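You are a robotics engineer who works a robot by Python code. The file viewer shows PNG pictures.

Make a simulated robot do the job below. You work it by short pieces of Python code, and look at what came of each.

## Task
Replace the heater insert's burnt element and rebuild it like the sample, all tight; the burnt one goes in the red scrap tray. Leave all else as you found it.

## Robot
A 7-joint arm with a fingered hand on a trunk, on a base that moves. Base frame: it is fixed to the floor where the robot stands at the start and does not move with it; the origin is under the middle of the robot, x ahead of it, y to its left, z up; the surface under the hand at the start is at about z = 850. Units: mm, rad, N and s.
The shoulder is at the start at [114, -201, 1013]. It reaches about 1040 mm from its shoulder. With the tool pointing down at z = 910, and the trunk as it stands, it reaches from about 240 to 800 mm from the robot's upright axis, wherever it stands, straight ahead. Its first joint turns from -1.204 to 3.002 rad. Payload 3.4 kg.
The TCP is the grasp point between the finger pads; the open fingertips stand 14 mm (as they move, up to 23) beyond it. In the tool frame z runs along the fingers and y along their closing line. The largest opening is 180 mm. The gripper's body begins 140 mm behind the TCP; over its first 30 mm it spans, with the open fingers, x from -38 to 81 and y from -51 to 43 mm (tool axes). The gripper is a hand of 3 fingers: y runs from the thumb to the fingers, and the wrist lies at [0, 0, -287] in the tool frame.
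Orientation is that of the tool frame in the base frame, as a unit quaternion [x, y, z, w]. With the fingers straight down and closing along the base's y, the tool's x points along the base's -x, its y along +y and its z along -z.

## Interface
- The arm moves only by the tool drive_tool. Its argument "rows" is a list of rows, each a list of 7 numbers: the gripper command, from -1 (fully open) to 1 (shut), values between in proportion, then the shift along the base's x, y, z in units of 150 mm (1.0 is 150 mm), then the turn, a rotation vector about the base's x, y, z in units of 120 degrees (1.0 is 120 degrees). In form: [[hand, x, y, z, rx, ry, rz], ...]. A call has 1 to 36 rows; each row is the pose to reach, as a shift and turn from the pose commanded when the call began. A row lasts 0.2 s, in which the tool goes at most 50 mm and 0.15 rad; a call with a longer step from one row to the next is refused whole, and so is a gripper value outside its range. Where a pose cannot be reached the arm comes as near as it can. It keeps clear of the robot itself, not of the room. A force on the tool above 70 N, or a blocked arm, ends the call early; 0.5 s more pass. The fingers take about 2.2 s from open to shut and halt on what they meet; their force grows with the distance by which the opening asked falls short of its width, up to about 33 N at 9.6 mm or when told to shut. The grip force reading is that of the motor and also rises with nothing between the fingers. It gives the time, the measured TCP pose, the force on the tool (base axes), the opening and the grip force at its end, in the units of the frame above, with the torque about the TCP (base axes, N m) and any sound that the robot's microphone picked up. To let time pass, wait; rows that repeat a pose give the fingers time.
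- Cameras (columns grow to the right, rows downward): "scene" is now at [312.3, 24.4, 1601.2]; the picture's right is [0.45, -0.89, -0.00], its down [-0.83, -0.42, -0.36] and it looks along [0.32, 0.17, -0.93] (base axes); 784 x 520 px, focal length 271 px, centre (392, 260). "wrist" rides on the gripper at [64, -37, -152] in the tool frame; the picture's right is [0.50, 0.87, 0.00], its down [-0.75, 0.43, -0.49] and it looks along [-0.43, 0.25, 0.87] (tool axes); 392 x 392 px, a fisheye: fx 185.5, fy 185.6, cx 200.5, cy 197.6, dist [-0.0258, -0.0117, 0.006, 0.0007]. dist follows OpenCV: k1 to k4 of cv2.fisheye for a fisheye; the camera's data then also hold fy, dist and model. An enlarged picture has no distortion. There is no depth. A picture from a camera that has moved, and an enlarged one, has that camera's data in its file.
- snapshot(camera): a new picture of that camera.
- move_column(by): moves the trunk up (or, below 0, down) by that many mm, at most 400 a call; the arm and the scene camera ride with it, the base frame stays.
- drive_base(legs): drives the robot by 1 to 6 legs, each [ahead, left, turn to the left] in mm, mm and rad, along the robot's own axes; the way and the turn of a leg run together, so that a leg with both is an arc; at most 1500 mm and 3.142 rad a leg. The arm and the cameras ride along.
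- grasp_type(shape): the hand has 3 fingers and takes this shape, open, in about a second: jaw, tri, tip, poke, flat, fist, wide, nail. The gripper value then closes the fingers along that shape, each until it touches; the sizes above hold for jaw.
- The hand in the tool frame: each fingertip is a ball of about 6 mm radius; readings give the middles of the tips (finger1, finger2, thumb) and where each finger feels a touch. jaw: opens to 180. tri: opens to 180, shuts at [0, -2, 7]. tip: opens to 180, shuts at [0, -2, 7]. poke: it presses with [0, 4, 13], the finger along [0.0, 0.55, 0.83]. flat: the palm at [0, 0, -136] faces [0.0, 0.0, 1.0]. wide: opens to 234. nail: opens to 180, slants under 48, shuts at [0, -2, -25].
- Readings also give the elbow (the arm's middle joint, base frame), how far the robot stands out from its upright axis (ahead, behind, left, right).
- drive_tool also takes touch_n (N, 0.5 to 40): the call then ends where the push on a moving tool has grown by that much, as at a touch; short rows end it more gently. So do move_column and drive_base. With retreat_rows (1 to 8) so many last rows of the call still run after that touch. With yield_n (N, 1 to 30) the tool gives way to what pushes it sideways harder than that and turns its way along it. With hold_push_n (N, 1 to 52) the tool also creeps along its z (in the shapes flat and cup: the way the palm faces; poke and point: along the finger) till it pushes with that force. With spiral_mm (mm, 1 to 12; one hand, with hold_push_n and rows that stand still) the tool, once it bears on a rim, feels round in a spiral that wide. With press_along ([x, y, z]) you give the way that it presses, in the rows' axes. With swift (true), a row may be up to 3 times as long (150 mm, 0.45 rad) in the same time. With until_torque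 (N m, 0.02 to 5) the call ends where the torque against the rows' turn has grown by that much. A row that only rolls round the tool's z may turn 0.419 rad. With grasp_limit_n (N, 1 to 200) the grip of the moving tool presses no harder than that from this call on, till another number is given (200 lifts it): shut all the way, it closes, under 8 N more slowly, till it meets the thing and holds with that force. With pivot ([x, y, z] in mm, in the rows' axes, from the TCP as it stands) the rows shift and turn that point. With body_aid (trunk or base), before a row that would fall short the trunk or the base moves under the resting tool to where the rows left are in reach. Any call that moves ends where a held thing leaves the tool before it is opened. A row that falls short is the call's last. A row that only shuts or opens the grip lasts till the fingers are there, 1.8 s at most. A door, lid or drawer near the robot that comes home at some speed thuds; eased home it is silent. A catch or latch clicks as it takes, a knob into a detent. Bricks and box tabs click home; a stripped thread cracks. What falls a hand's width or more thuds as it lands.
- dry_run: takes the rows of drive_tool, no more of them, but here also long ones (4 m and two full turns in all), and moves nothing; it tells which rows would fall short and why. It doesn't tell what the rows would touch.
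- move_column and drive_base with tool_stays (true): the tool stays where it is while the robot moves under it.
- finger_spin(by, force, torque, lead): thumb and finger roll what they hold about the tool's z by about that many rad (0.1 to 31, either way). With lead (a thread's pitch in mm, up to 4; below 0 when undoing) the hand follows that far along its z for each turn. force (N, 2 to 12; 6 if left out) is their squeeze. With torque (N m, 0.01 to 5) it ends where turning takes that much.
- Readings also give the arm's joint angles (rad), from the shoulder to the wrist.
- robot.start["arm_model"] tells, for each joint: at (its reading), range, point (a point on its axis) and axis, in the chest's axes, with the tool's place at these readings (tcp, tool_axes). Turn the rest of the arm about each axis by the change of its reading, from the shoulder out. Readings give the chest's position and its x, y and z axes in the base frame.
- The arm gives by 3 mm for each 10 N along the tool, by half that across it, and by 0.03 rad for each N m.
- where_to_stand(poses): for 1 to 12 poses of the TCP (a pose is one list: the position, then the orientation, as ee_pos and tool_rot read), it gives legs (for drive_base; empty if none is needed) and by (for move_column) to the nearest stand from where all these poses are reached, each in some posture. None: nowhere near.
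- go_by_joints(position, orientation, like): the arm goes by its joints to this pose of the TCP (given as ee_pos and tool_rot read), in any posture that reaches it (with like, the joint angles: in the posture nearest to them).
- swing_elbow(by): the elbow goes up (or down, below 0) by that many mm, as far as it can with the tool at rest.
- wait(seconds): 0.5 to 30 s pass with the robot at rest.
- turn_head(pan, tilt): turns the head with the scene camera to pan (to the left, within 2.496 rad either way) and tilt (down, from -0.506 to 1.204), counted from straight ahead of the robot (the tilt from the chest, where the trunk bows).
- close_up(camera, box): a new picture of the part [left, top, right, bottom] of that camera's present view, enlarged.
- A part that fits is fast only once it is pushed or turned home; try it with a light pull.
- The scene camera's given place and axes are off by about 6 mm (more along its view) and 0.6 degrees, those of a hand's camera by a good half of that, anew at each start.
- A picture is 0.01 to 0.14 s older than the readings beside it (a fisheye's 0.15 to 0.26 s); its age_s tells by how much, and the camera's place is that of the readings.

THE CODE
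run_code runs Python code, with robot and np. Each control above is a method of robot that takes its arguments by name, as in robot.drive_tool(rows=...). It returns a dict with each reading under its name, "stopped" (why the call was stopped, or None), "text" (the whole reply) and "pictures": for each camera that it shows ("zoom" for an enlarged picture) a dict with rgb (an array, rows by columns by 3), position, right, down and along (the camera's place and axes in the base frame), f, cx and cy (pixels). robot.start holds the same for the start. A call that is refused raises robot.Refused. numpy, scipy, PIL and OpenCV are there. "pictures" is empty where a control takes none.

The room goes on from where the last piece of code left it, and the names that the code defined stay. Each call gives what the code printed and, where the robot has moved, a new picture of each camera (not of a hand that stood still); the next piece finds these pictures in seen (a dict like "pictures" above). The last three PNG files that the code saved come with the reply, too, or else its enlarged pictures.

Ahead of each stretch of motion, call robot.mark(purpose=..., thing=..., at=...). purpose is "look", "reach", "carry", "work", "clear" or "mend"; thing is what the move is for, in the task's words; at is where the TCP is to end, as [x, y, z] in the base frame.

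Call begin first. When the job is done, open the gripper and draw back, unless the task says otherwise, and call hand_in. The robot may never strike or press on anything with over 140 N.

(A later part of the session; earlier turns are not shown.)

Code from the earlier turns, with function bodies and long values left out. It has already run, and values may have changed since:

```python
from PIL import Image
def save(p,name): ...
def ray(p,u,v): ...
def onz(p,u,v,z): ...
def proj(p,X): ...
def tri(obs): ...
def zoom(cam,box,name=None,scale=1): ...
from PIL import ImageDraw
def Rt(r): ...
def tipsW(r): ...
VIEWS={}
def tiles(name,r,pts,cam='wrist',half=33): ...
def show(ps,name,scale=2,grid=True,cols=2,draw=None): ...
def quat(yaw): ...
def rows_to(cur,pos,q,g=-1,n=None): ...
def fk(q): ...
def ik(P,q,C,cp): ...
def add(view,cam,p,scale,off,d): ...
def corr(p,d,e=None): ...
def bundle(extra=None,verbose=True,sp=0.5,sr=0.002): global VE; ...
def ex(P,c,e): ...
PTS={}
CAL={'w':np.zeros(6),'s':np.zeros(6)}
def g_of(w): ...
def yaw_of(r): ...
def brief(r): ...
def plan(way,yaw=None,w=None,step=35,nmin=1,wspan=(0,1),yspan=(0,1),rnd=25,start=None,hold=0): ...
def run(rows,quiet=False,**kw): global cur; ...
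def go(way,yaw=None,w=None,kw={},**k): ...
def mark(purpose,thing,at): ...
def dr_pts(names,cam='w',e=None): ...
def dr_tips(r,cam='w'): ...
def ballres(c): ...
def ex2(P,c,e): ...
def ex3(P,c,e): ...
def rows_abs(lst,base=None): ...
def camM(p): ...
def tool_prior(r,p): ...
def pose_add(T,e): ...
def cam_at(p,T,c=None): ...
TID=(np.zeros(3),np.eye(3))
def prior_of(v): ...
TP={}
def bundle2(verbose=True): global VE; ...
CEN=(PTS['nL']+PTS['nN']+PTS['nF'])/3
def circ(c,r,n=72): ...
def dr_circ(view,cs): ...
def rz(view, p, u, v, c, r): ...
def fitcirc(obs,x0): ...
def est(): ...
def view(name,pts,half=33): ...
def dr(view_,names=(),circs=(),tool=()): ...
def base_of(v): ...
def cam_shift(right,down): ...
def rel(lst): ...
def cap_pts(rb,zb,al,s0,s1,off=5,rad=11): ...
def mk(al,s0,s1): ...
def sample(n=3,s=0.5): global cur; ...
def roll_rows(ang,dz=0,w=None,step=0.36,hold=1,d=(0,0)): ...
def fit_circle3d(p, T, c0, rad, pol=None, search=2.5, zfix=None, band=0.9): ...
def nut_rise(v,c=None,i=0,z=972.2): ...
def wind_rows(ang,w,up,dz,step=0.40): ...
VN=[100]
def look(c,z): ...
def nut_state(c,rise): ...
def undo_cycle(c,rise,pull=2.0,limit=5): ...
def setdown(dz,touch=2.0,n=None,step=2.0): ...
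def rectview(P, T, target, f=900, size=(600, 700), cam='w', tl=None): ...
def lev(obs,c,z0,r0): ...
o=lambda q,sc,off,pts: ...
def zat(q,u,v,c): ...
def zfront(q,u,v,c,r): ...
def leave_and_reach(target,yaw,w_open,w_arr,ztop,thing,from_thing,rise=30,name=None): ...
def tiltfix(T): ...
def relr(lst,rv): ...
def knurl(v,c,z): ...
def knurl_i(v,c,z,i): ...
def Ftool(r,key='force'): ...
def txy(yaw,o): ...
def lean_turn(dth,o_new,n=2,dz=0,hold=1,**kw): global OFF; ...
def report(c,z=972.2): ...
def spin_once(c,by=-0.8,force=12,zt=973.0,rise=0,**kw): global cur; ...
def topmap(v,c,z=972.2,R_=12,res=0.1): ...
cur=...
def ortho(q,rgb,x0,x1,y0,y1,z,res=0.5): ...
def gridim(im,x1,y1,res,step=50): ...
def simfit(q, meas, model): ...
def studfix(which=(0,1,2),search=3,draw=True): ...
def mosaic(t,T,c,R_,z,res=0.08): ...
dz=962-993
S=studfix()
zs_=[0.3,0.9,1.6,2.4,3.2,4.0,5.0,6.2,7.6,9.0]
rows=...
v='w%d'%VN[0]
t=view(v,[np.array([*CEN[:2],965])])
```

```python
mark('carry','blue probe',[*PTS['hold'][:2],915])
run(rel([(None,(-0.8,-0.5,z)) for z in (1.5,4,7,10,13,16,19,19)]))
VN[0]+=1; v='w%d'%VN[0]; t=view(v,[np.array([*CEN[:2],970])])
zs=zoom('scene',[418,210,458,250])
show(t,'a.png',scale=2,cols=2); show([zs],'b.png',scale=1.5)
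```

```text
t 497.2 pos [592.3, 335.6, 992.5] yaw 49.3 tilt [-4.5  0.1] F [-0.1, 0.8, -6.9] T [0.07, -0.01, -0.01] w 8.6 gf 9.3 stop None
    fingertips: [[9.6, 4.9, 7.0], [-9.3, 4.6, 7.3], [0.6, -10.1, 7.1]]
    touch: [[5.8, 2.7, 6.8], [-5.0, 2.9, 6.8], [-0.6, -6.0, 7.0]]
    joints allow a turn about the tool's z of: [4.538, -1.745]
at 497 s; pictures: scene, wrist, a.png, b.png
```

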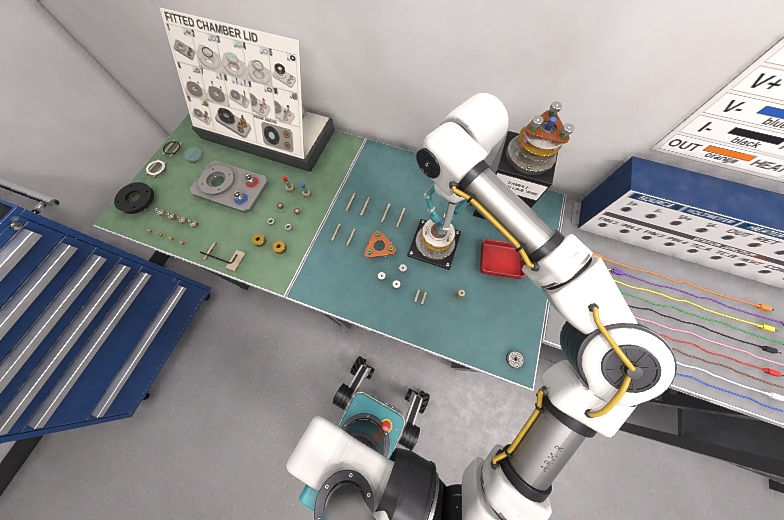

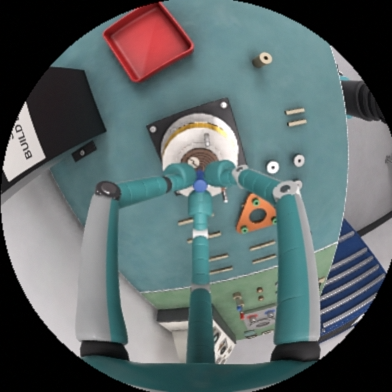

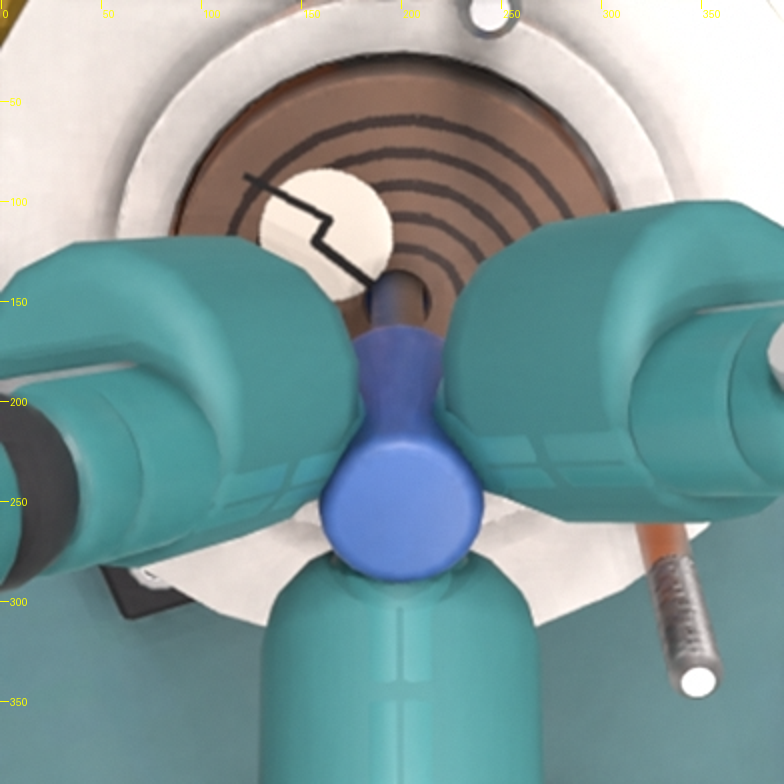

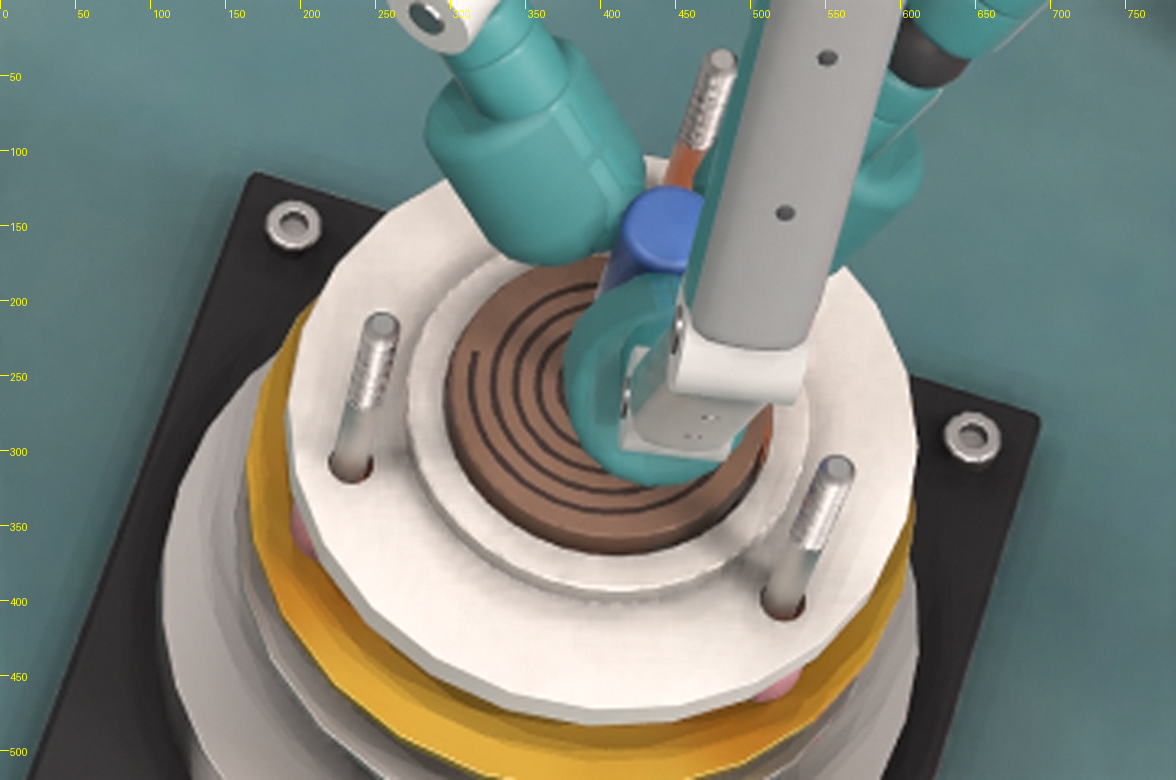

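```python
run(rel([(None,(0.2,0.2,z)) for z in (2,5,8,11,14,17,20,20)]))
VN[0]+=1; v='w%d'%VN[0]; t=view(v,[np.array([*CEN[:2],975])])
show(t,'a.png',scale=2,cols=2)
```

```text
t 499.0 pos [593.6, 336.1, 1015.5] yaw 49.4 tilt [-4.5  0.1] F [0.6, 0.2, -0.5] T [0.02, -0.02, -0.01] w 8.4 gf 9.3 stop None
    fingertips: [[9.6, 4.9, 7.0], [-9.3, 6.0, 7.5], [0.6, -10.1, 7.1]]
    touch: [[6.0, 3.4, 7.7], [-5.1, 3.4, 7.4], [0.4, -6.4, 7.1]]
    joints allow a turn about the tool's z of: [4.538, -1.745]
    heard: pop
at 499 s; pictures: scene, wrist, a.png
```

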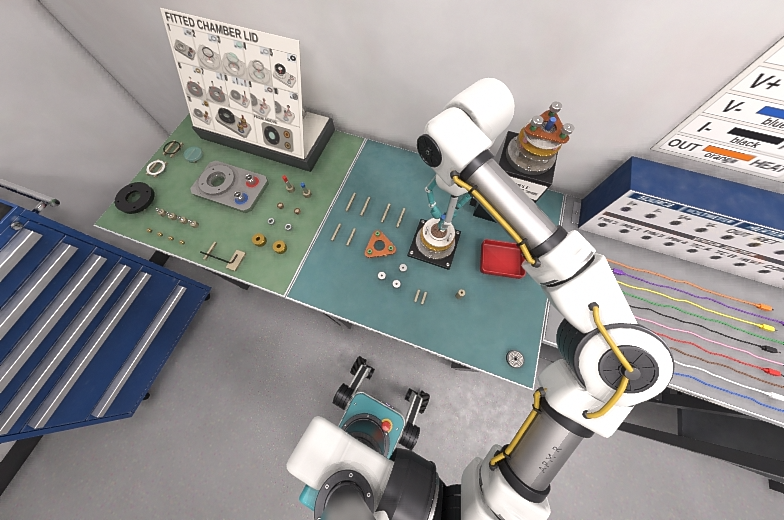

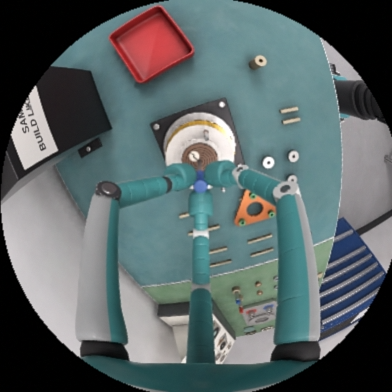

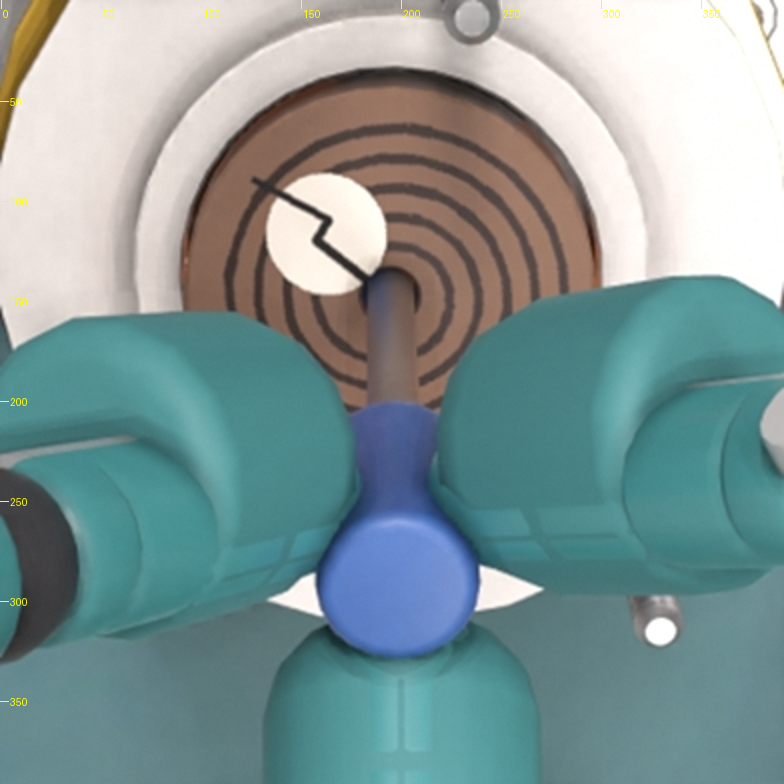

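```python
run(rel([(None,(0,0,z)) for z in (4,11,19,26,30,30)]))
VN[0]+=1; v='w%d'%VN[0]; t=view(v,[np.array([*CEN[:2],985])])
zs=zoom('scene',[418,195,478,255])
show(t,'a.png',scale=2,cols=2); show([zs],'b.png',scale=1.5)
```

```text
t 500.7 pos [593.2, 335.7, 1043.6] yaw 49.3 tilt [-4.5  0.1] F [0.2, 0.1, 0.1] T [0.02, 0.03, 0.02] w 9.3 gf 6.6 stop None
    fingertips: [[9.6, 4.9, 7.0], [-9.3, 5.2, 7.2], [0.6, -10.1, 7.1]]
    touch: [[6.9, 2.4, 6.5], [-5.1, 3.3, 7.2], [0.3, -6.7, 6.6]]
    joints allow a turn about the tool's z of: [4.712, -1.745]
at 501 s; pictures: scene, wrist, a.png, b.png
```

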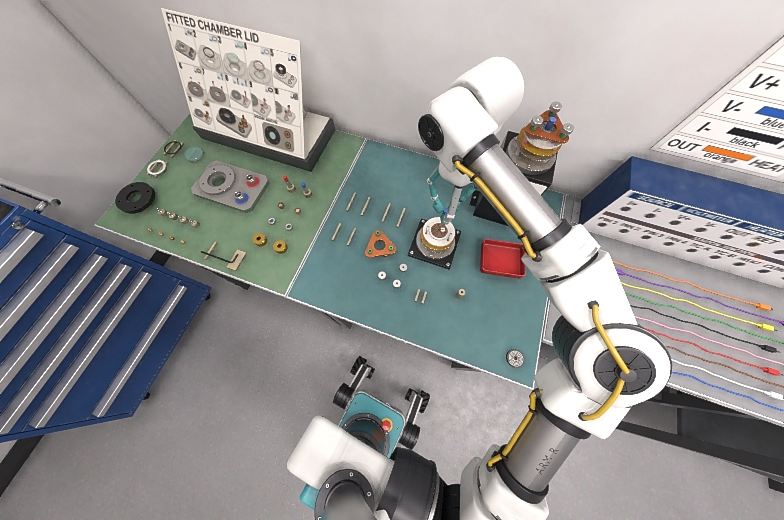

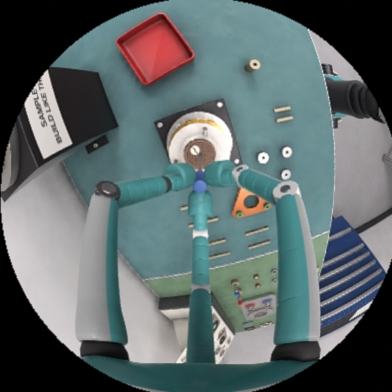

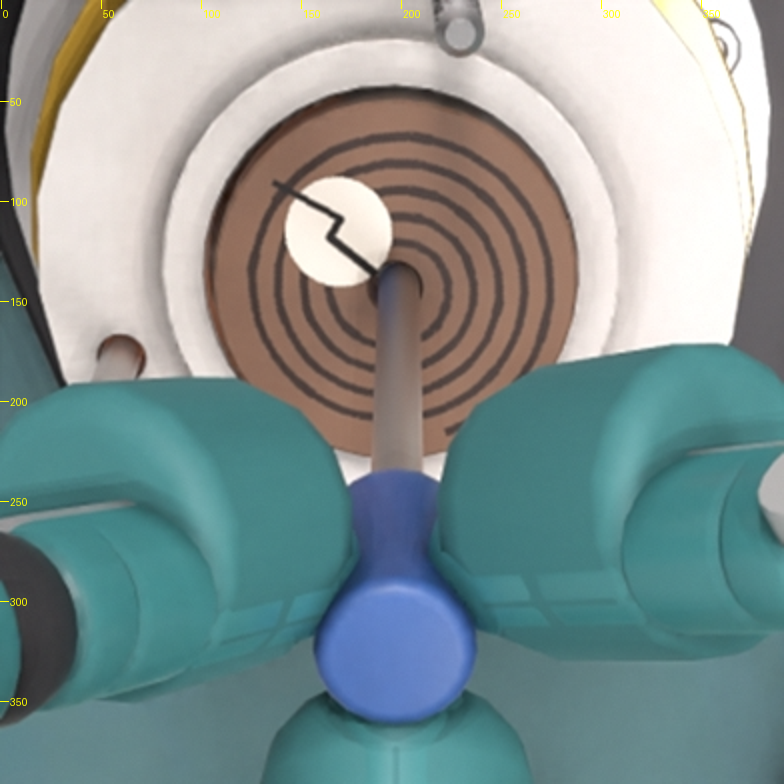

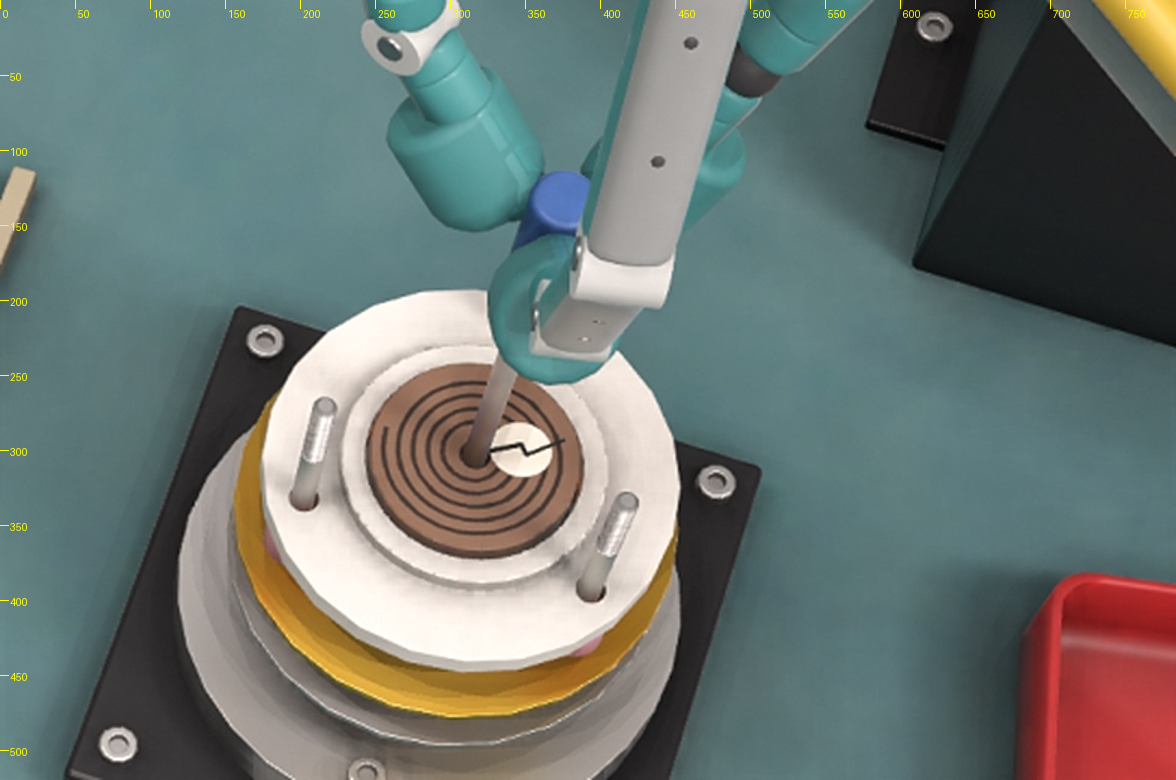

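```python
rows=rel([(None,(0,0,z)) for z in (4,11,19,24,27,27)])
r=robot.dry_run(rows=rows); print(r['text'])
r=robot.dry_run(rows=rel([(None,(0,0,45))])); print(r['text'])
run(rows)
VN[0]+=1; v='w%d'%VN[0]; t=view(v,[np.array([*CEN[:2],995])]); V_pr=v
zs=zoom('scene',[418,195,478,255])
show(t,'a.png',scale=2,cols=2); show([zs],'b.png',scale=1.5)
```

```text
every row is in reach
fingertips at the last pose, as now bent (base frame): [[583.0, 333.0, 1064.0], [595.0, 347.0, 1064.0], [601.0, 330.0, 1064.0]]
every row is in reach
fingertips at the last pose, as now bent (base frame): [[583.0, 333.0, 1082.0], [595.0, 347.0, 1082.0], [601.0, 330.0, 1082.0]]
t 502.2 pos [592.2, 336.3, 1070.4] yaw 49.4 tilt [-4.5  0.1] F [0.7, 1.0, 0.4] T [0.02, -0.02, -0.01] w 9.3 gf 6.3 stop None
    fingertips: [[9.6, 4.9, 7.0], [-9.3, 5.2, 7.2], [0.6, -10.1, 7.1]]
    touch: [[6.4, 3.7, 6.8], [-4.5, 2.7, 6.7], [-0.2, -5.6, 7.5]]
    joints allow a turn about the tool's z of: [4.712, -1.745]
at 502 s; pictures: scene, wrist, a.png, b.png
```

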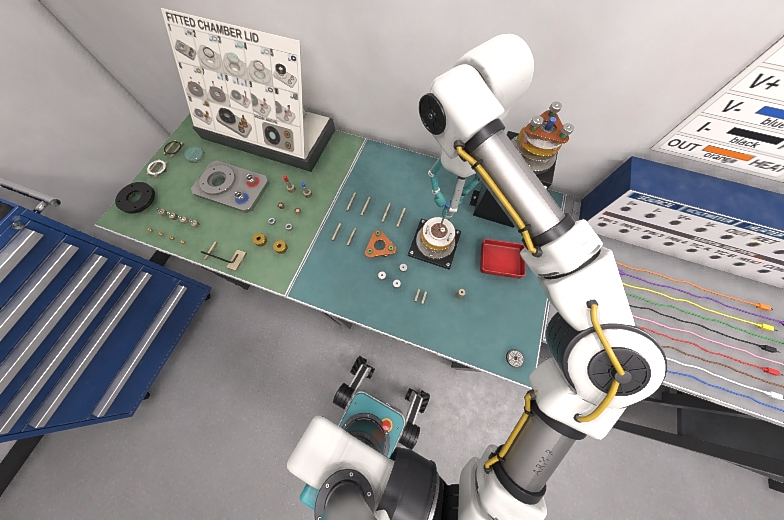

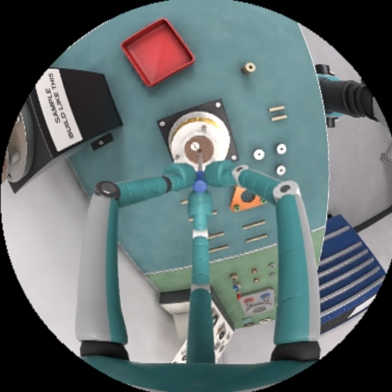

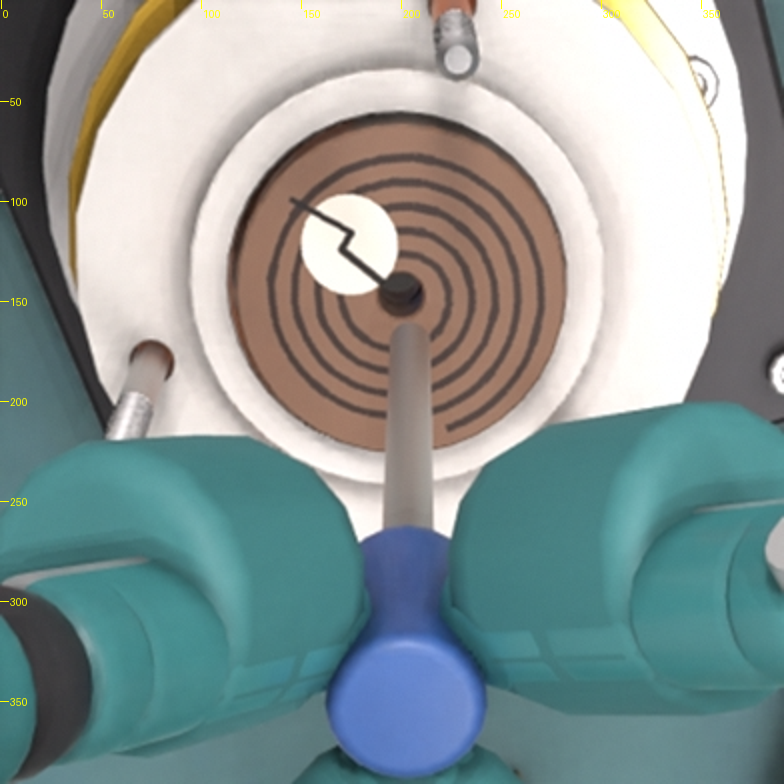

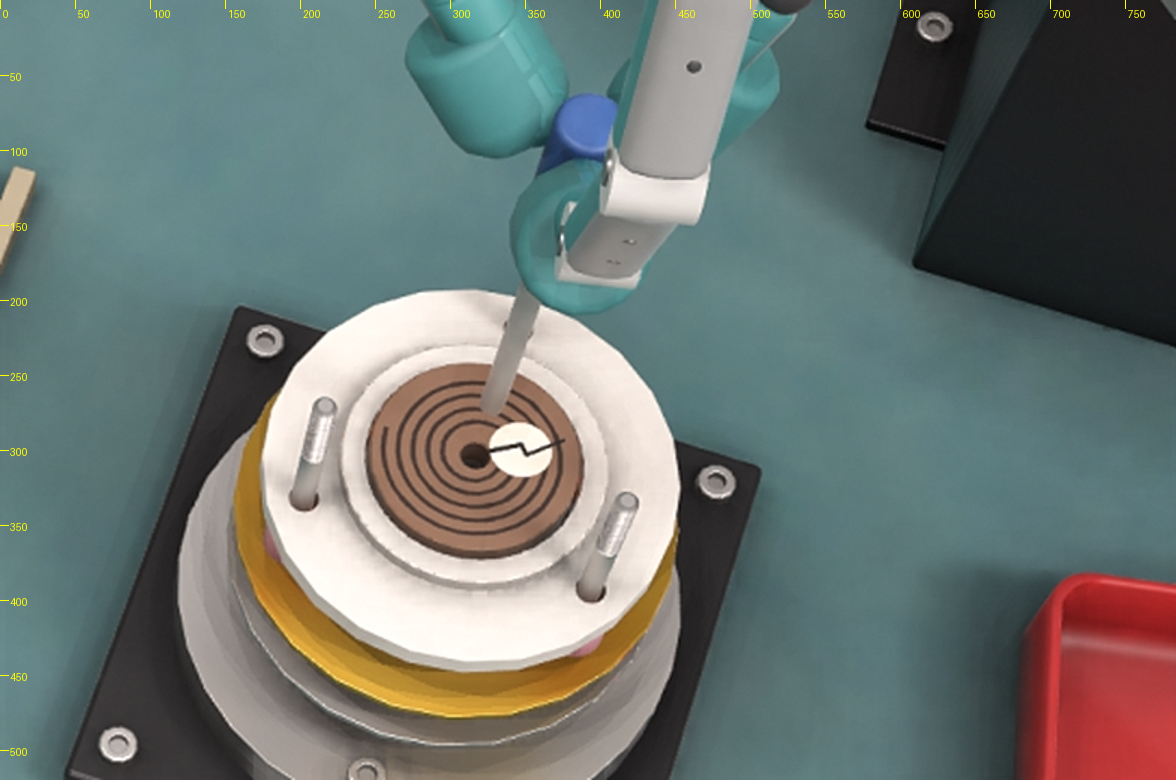

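```python
pw=VIEWS[V_pr]['tiles'][0]; T=TP[V_pr]; qw=cam_at(pw,T); qs=corr(zs,CAL['s'])
hole=np.array([*CEN[:2],944.0])
print('hole w',proj(qw,hole),'hole s',proj(qs,hole))
im1=Image.fromarray(pw['rgb'][120:220,155:255]).resize((800,800),Image.BICUBIC); im2=Image.fromarray(zs['rgb'][235:335,275:375]).resize((800,800),Image.BICUBIC)
Image.fromarray(np.hstack([np.array(im1),np.array(im2)])).save('a.png')
```

```text
hole w [[196.47 145.6 ]] hole s [[315.85 302.2 ]]
at 502 s; pictures: a.png
```

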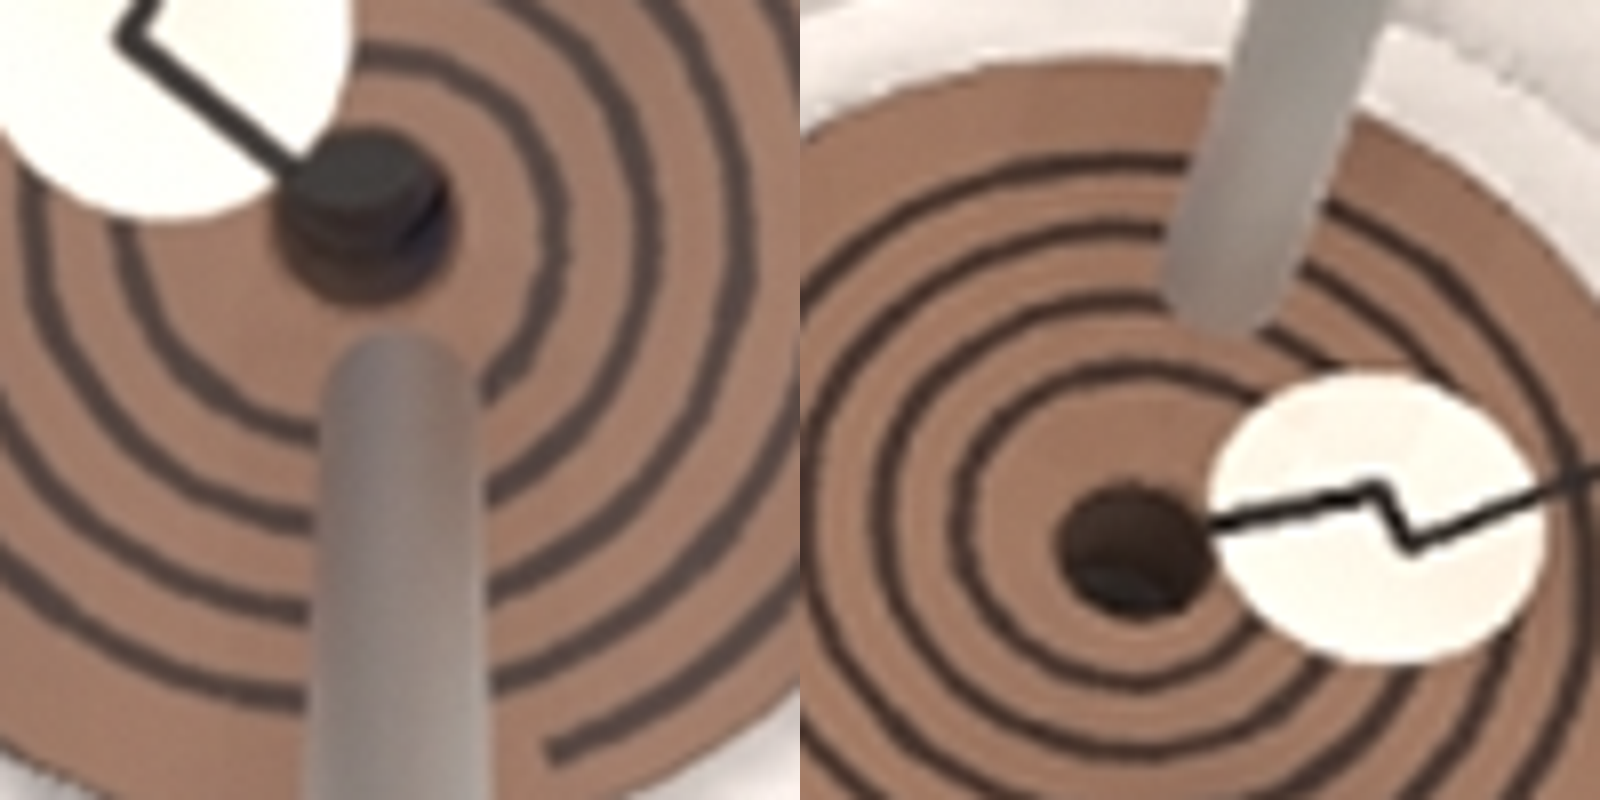

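```python
uw=np.array([205.0,171.0])-np.array([200.75,147.0])+proj(qw,hole)[0]; us=np.array([328.5,270])-np.array([316.9,303.9])+proj(qs,hole)[0]
X,res=tri([(qw,*uw),(qs,*us)]); print('tip',X,res)
dT=hole-onz(qw,200.75,147.0,944); Tt=T[0]+dT; print('tool corr',dT,Tt)
tip_tool=T[1].T@(X-Tt); print('tip in tool',tip_tool)
qt=cam_at(pw,TID); print('tip in tool by ray only',onz(qt,205,171,tip_tool[2]))
c,r_,s_=fit_circle3d(pw,T,T[0]+[0,0,0.5],6.2,search=2); print('head top',T[1].T@(c-T[0]),r_)
print(PTS['hold'], VIEWS[V_pr]['r']['tool_rot'])
zs2=zoom('scene',[441,275,481,310]); q2=corr(zs2,CAL['s']); show([zs2],'b.png',scale=1.2,draw=lambda p,d,sc:[d.ellipse([u[0]-1,u[1]-1,u[0]+1,u[1]+1],fill='red') for u in proj(q2,circ(PTS['hold'],3.5,24))*sc])
VN[0]+=1; v='w%d'%VN[0]; t=view(v,['hold']); show(t,'a.png',scale=2,draw=dr(v,['hold']))
```

```text
tip [592.3 336.5 968.4] [0.1 0.1]
tool corr [ 1.05 -0.59  0.  ] [ 592.99  336.16 1071.56]
tip in tool [  0.16   0.23 103.16]
tip in tool by ray only [  0.29   0.11 103.16]
head top [ 0.38 -0.59 -0.5 ] 6.0830063051854495
[477.79 210.85 890.57] [-0.418, 0.909, 0.001, -0.002]
at 502 s; pictures: b.png, a.png
```

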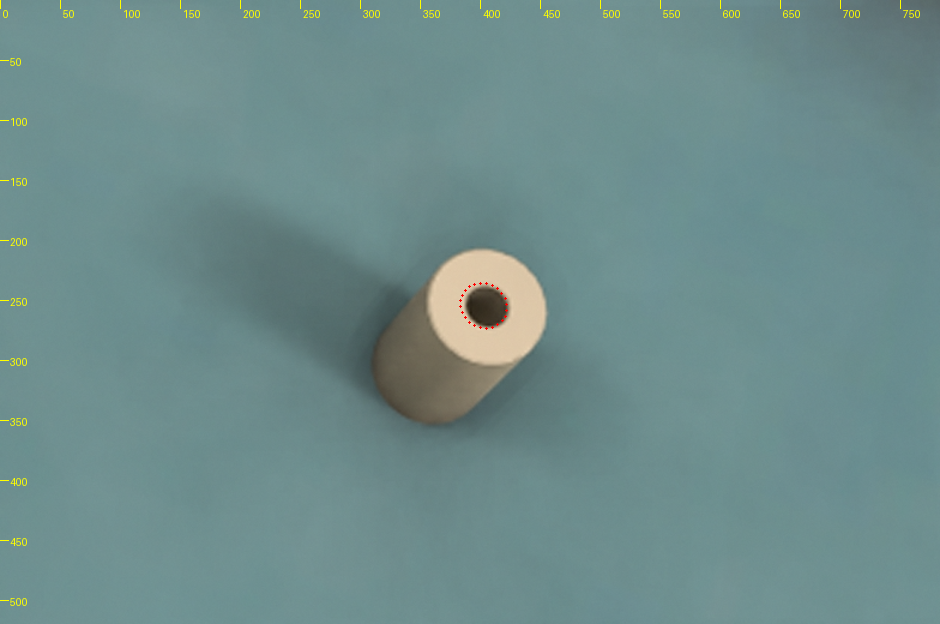

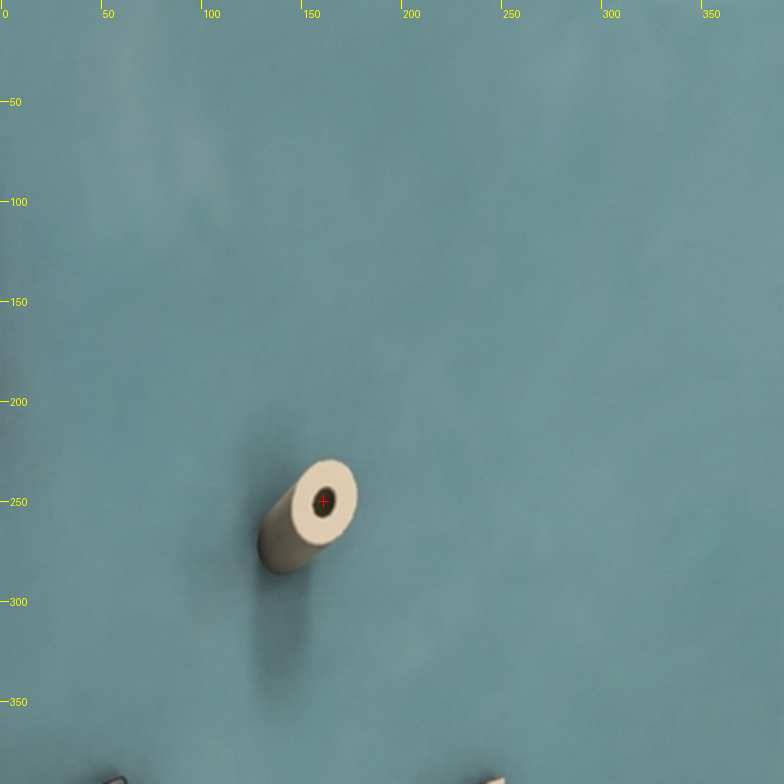

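```python
H=np.array([477.7,210.6,890.6]); TIPZ=103.2
mark('carry','blue probe',[*H[:2],958])
b=est(); p=np.array(b['ee_pos'])
rows=plan([[p[0]-55,p[1]-22,1088],[*H[:2],1060],[*H[:2],H[2]+TIPZ+11]],np.radians(49),None,step=25,rnd=35,hold=2,start=b); print(len(rows)); run(rows)
def tipviews(hole,n='a.png'):
    global pw,qw,ps,qs,Tw
    VN[0]+=1; v='w%d'%VN[0]; pw=view(v,[hole+[0,0,8]])[0]; Tw=TP[v]; qw=cam_at(pw,Tw)
    P=robot.snapshot(camera='scene')['pictures']['scene']; u=proj(corr(P,CAL['s']),hole+[0,0,8])[0]
    ps=zoom('scene',[u[0]-30,u[1]-20,u[0]+30,u[1]+20]); qs=corr(ps,CAL['s'])
    out=[]; org=[]
    for p,q in ((pw,qw),(ps,qs)):
        c=np.round(proj(q,hole+[0,0,6])[0]).astype(int)-50; org.append(c)
        im=Image.fromarray(p['rgb'][c[1]:c[1]+100,c[0]:c[0]+100]).resize((800,800),Image.BICUBIC); d=ImageDraw.Draw(im)
        for X,col in ((hole,'red'),(Tw[0]+Tw[1]@np.array([0.2,0.2,TIPZ]),'yellow')):
            w=(proj(q,X)[0]-c)*8; d.line([w[0]-8,w[1],w[0]+8,w[1]],fill=col); d.line([w[0],w[1]-8,w[0],w[1]+8],fill=col); print(col,w.round(0))
        out.append(np.array(im))
    Image.fromarray(np.hstack(out)).save(n); return org
ORG=tipviews(H)
```

```text
15
t 505.6 pos [478.8, 212.1, 1003.5] yaw 48.9 tilt [ 6.1 -3.8] F [-0.3, 0.4, -0.9] T [0.02, -0.01, 0.01] w 9.3 gf 6.8 stop None
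    mean force: [-0.12, 0.36, -0.51]
    fingertips: [[9.6, 4.9, 7.0], [-9.3, 5.2, 7.2], [0.6, -10.1, 7.1]]
    touch: [[6.3, 3.2, 6.8], [-6.6, 2.9, 7.2], [-0.6, -6.0, 7.2]]
    joints allow a turn about the tool's z of: [4.189, -2.094]
red [403. 349.]
yellow [369. 483.]
red [343. 459.]
yellow [415. 292.]
at 506 s; pictures: scene, wrist, a.png
```

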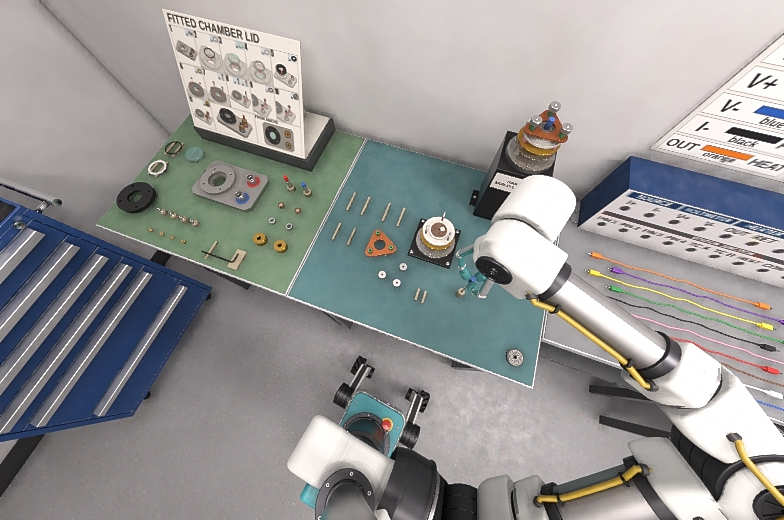

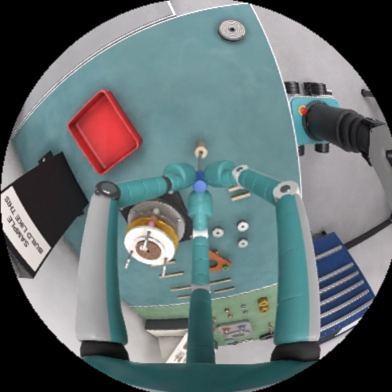

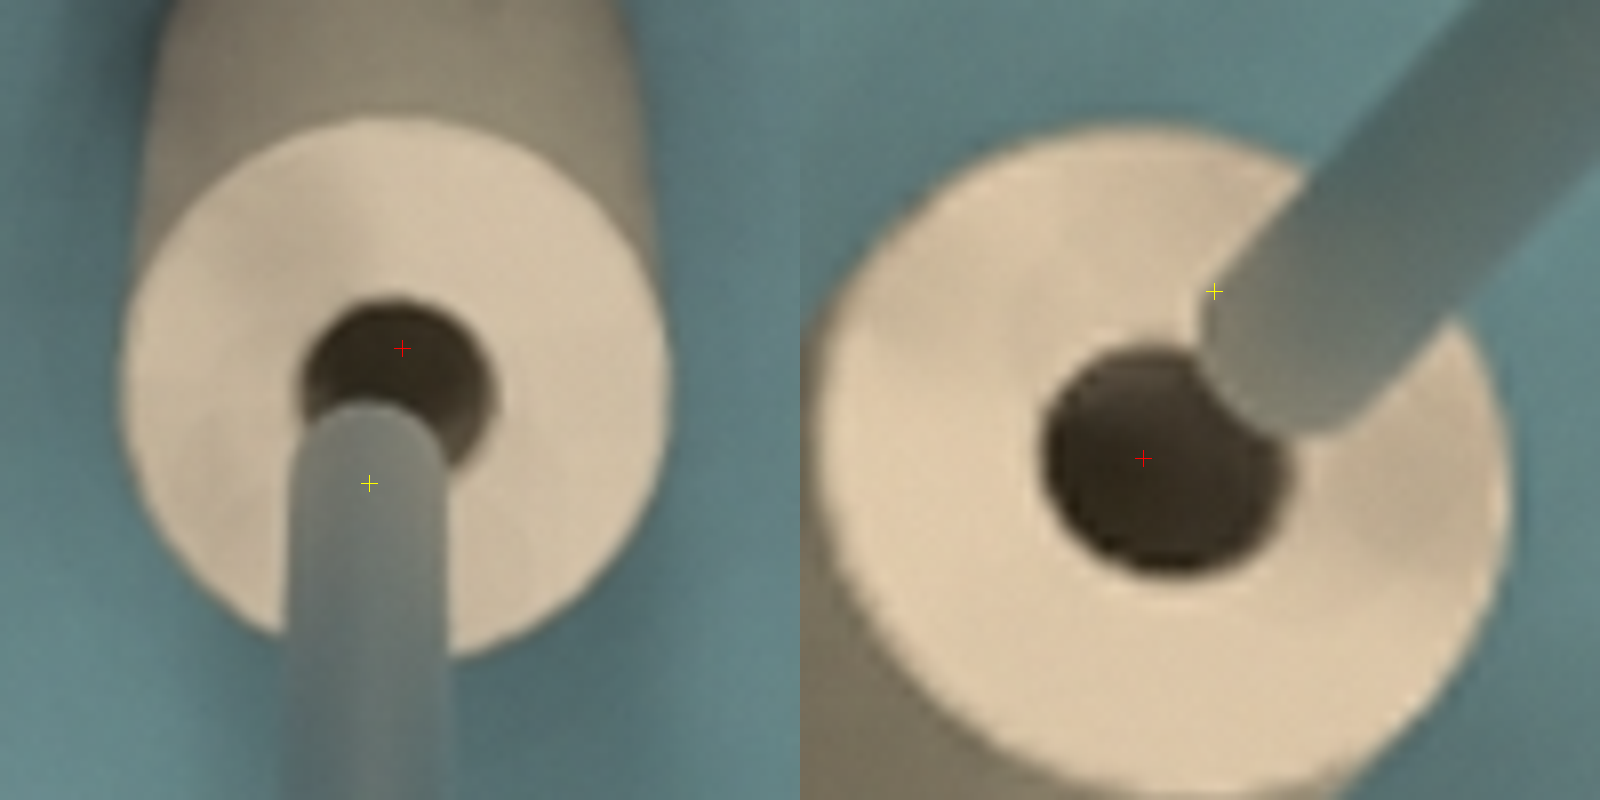

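```python
def tipoff(hole,hw,tw,hs,ts):
    uw=(np.array(tw)-np.array(hw))/8+proj(qw,hole)[0]; us=(np.array(ts)-np.array(hs))/8+proj(qs,hole)[0]
    A=np.zeros((3,3));b=np.zeros(3)
    for q,u in ((qw,uw),(qs,us)):
        o,d=ray(q,*u); M=np.eye(3)-np.outer(d,d); A+=M; b+=M@o
    X=np.linalg.solve(A,b); print('tip - hole',(X-hole).round(2),tri([(qw,*uw),(qs,*us)])[1]); return X-hole
o=tipoff(H,(397,391),(368,480),(367,461),(502,335))
rv=tiltfix(Tw); print(rv, np.cross(rv,[0,0,-TIPZ]))
d=-o[:2]
run(rel([(None,(*d,-2)),(None,(*d,-(o[2]-3))),(None,(*d,-(o[2]-3))),(None,(*d,-(o[2]-3)))]),quiet=True)
ORG=tipviews(H)
```

```text
tip - hole [ 0.79 -0.53 11.46] [0.1 0.1]
[0.   0.01 0.  ] [-0.58  0.31  0.  ]
red [403. 350.]
yellow [371. 427.]
red [346. 456.]
yellow [336. 362.]
at 507 s; pictures: scene, wrist, a.png
```

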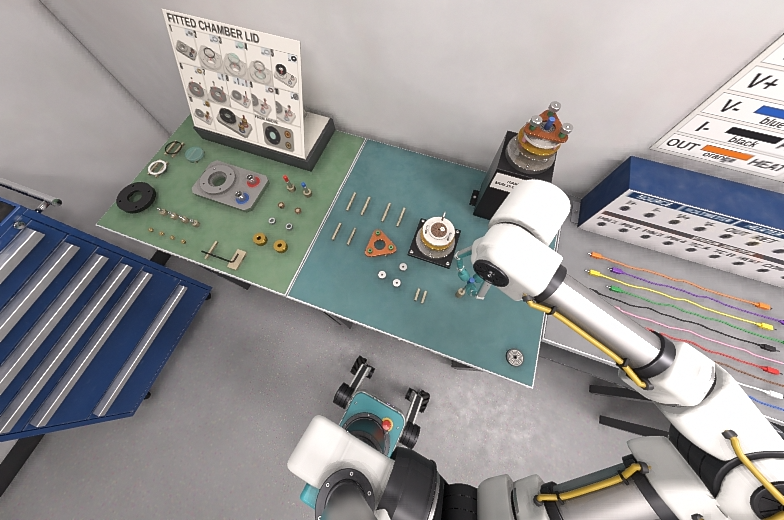

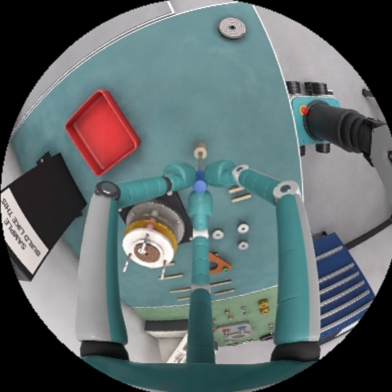

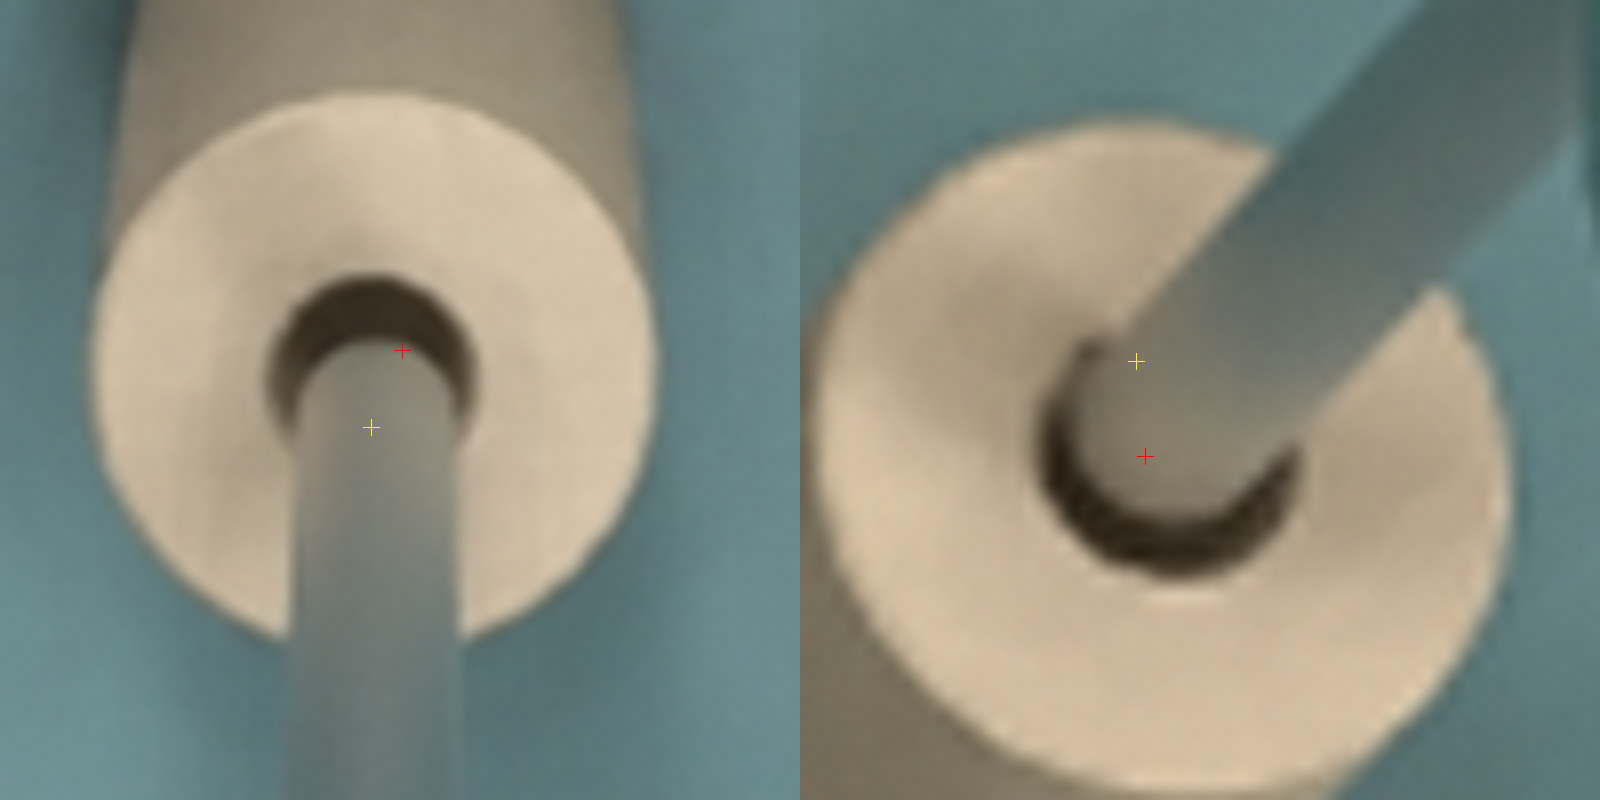

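```python
z0=est()['ee_pos'][2]
run(rel([(None,(0.2,-0.2,-z)) for z in (2,4,7,11,16,21,26,30,33,35,37,39,41,43,45)]),touch_n=2.5)
b=est(); print(z0,b['ee_pos'],'tip z',b['ee_pos'][2]-TIPZ)
VN[0]+=1; v='w%d'%VN[0]; t=view(v,[H+[0,0,25]]); show(t,'a.png',scale=1.5)
```

```text
t 510.1 pos [477.7, 210.2, 953.3] yaw 48.9 tilt [ 3.5 -2.8] F [0.0, 0.4, 0.7] T [0.03, -0.02, 0.0] w 9.4 gf 7.4 stop stopped in row 15: the force on the tool changed by as much as was asked; the commanded pose now lies on the row's line, as far along as the tool got
    fingertips: [[9.6, 4.9, 7.0], [-9.3, 5.2, 7.2], [0.6, -10.1, 7.1]]
    touch: [[6.1, 3.2, 7.5], [-4.6, 3.0, 6.6], [-0.4, -6.3, 6.2]]
    joints allow a turn about the tool's z of: [4.189, -2.094]
    stopped in row 15: the force on the tool changed by as much as was asked; the commanded pose now lies on the row's line, as far along as the tool got
996.4734370857268 [477.82 210.71 953.43] tip z 850.2295549489962
at 510 s; pictures: scene, wrist, a.png
```

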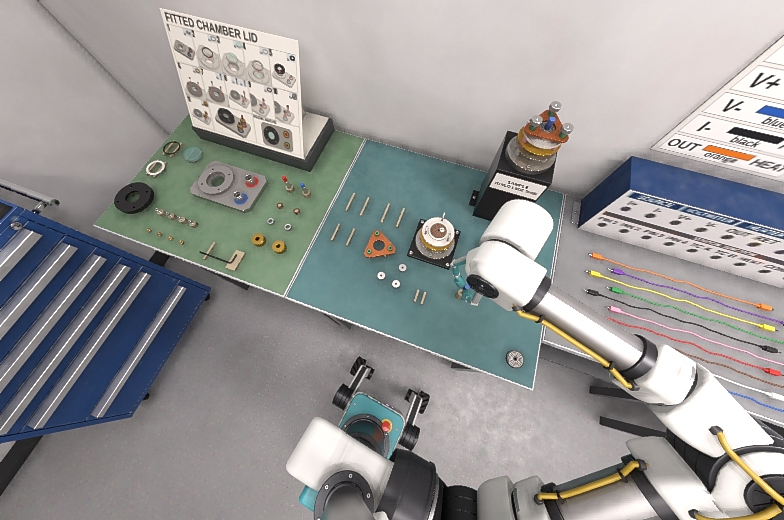

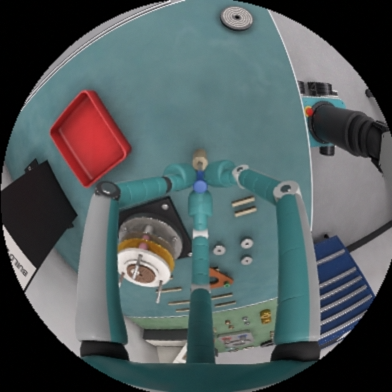

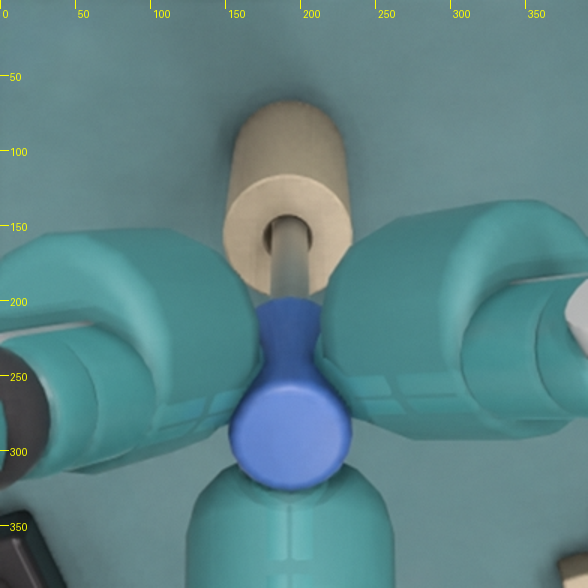

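```python
print(cur['t'],cur['ee_pos'],cur['width'],cur['gripper_force'])
b=est(); p=np.array(b['ee_pos']); PROBE_REST=p.copy()
mark('clear','blue probe',p+[0,0,40]); run(rel([(18,(0,0,0)),(30,(0,0,0))]),quiet=True)
mark('reach','burnt element',[*CEN[:2],951.5])
rows=plan([[*p[:2],1015],[*CEN[:2],1020],[*CEN[:2],968]],np.radians(37.5),53,rnd=30,wspan=(.2,.7),yspan=(.2,.8),start=b,hold=2); print(len(rows)); run(rows)
S=studfix(); v=S['v']
pts3=[np.array([*CEN[:2],944])+22*np.array([np.cos(a),np.sin(a),0]) for a in np.radians([67.4,187.4,307.4])]
t=view(v+'b',pts3+[np.array([*H[:2],950])]); show(t,'a.png',scale=1.2,cols=4)
```

```text
510.1 [477.7, 210.2, 953.3] 9.4 7.4
13
t 514.4 pos [592.0, 337.2, 969.0] yaw 37.2 tilt [-1.9 -0.6] F [0.3, -0.8, -0.1] T [-0.01, 0.01, 0.0] w 52.1 gf 0.1 stop None
    mean force: [0.08, 0.03, -0.16]
    fingertips: [[27.8, 15.4, 8.0], [-27.2, 16.1, 7.7], [-1.2, -33.6, 6.9]]
    joints allow a turn about the tool's z of: [4.363, -2.094]
   stud 0 [-0.37  0.57] r 1.60 s 98
   stud 1 [-0.57  0.1 ] r 1.57 s 97
   stud 2 [-0.38 -0.02] r 1.49 s 89
  tool at [593.22 337.51 969.04] rel CEN [-0.13  0.77] dyaw 0.31 res 0.12 prior [592.7 337.5 969.6]
at 514 s; pictures: scene, wrist, a.png
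```

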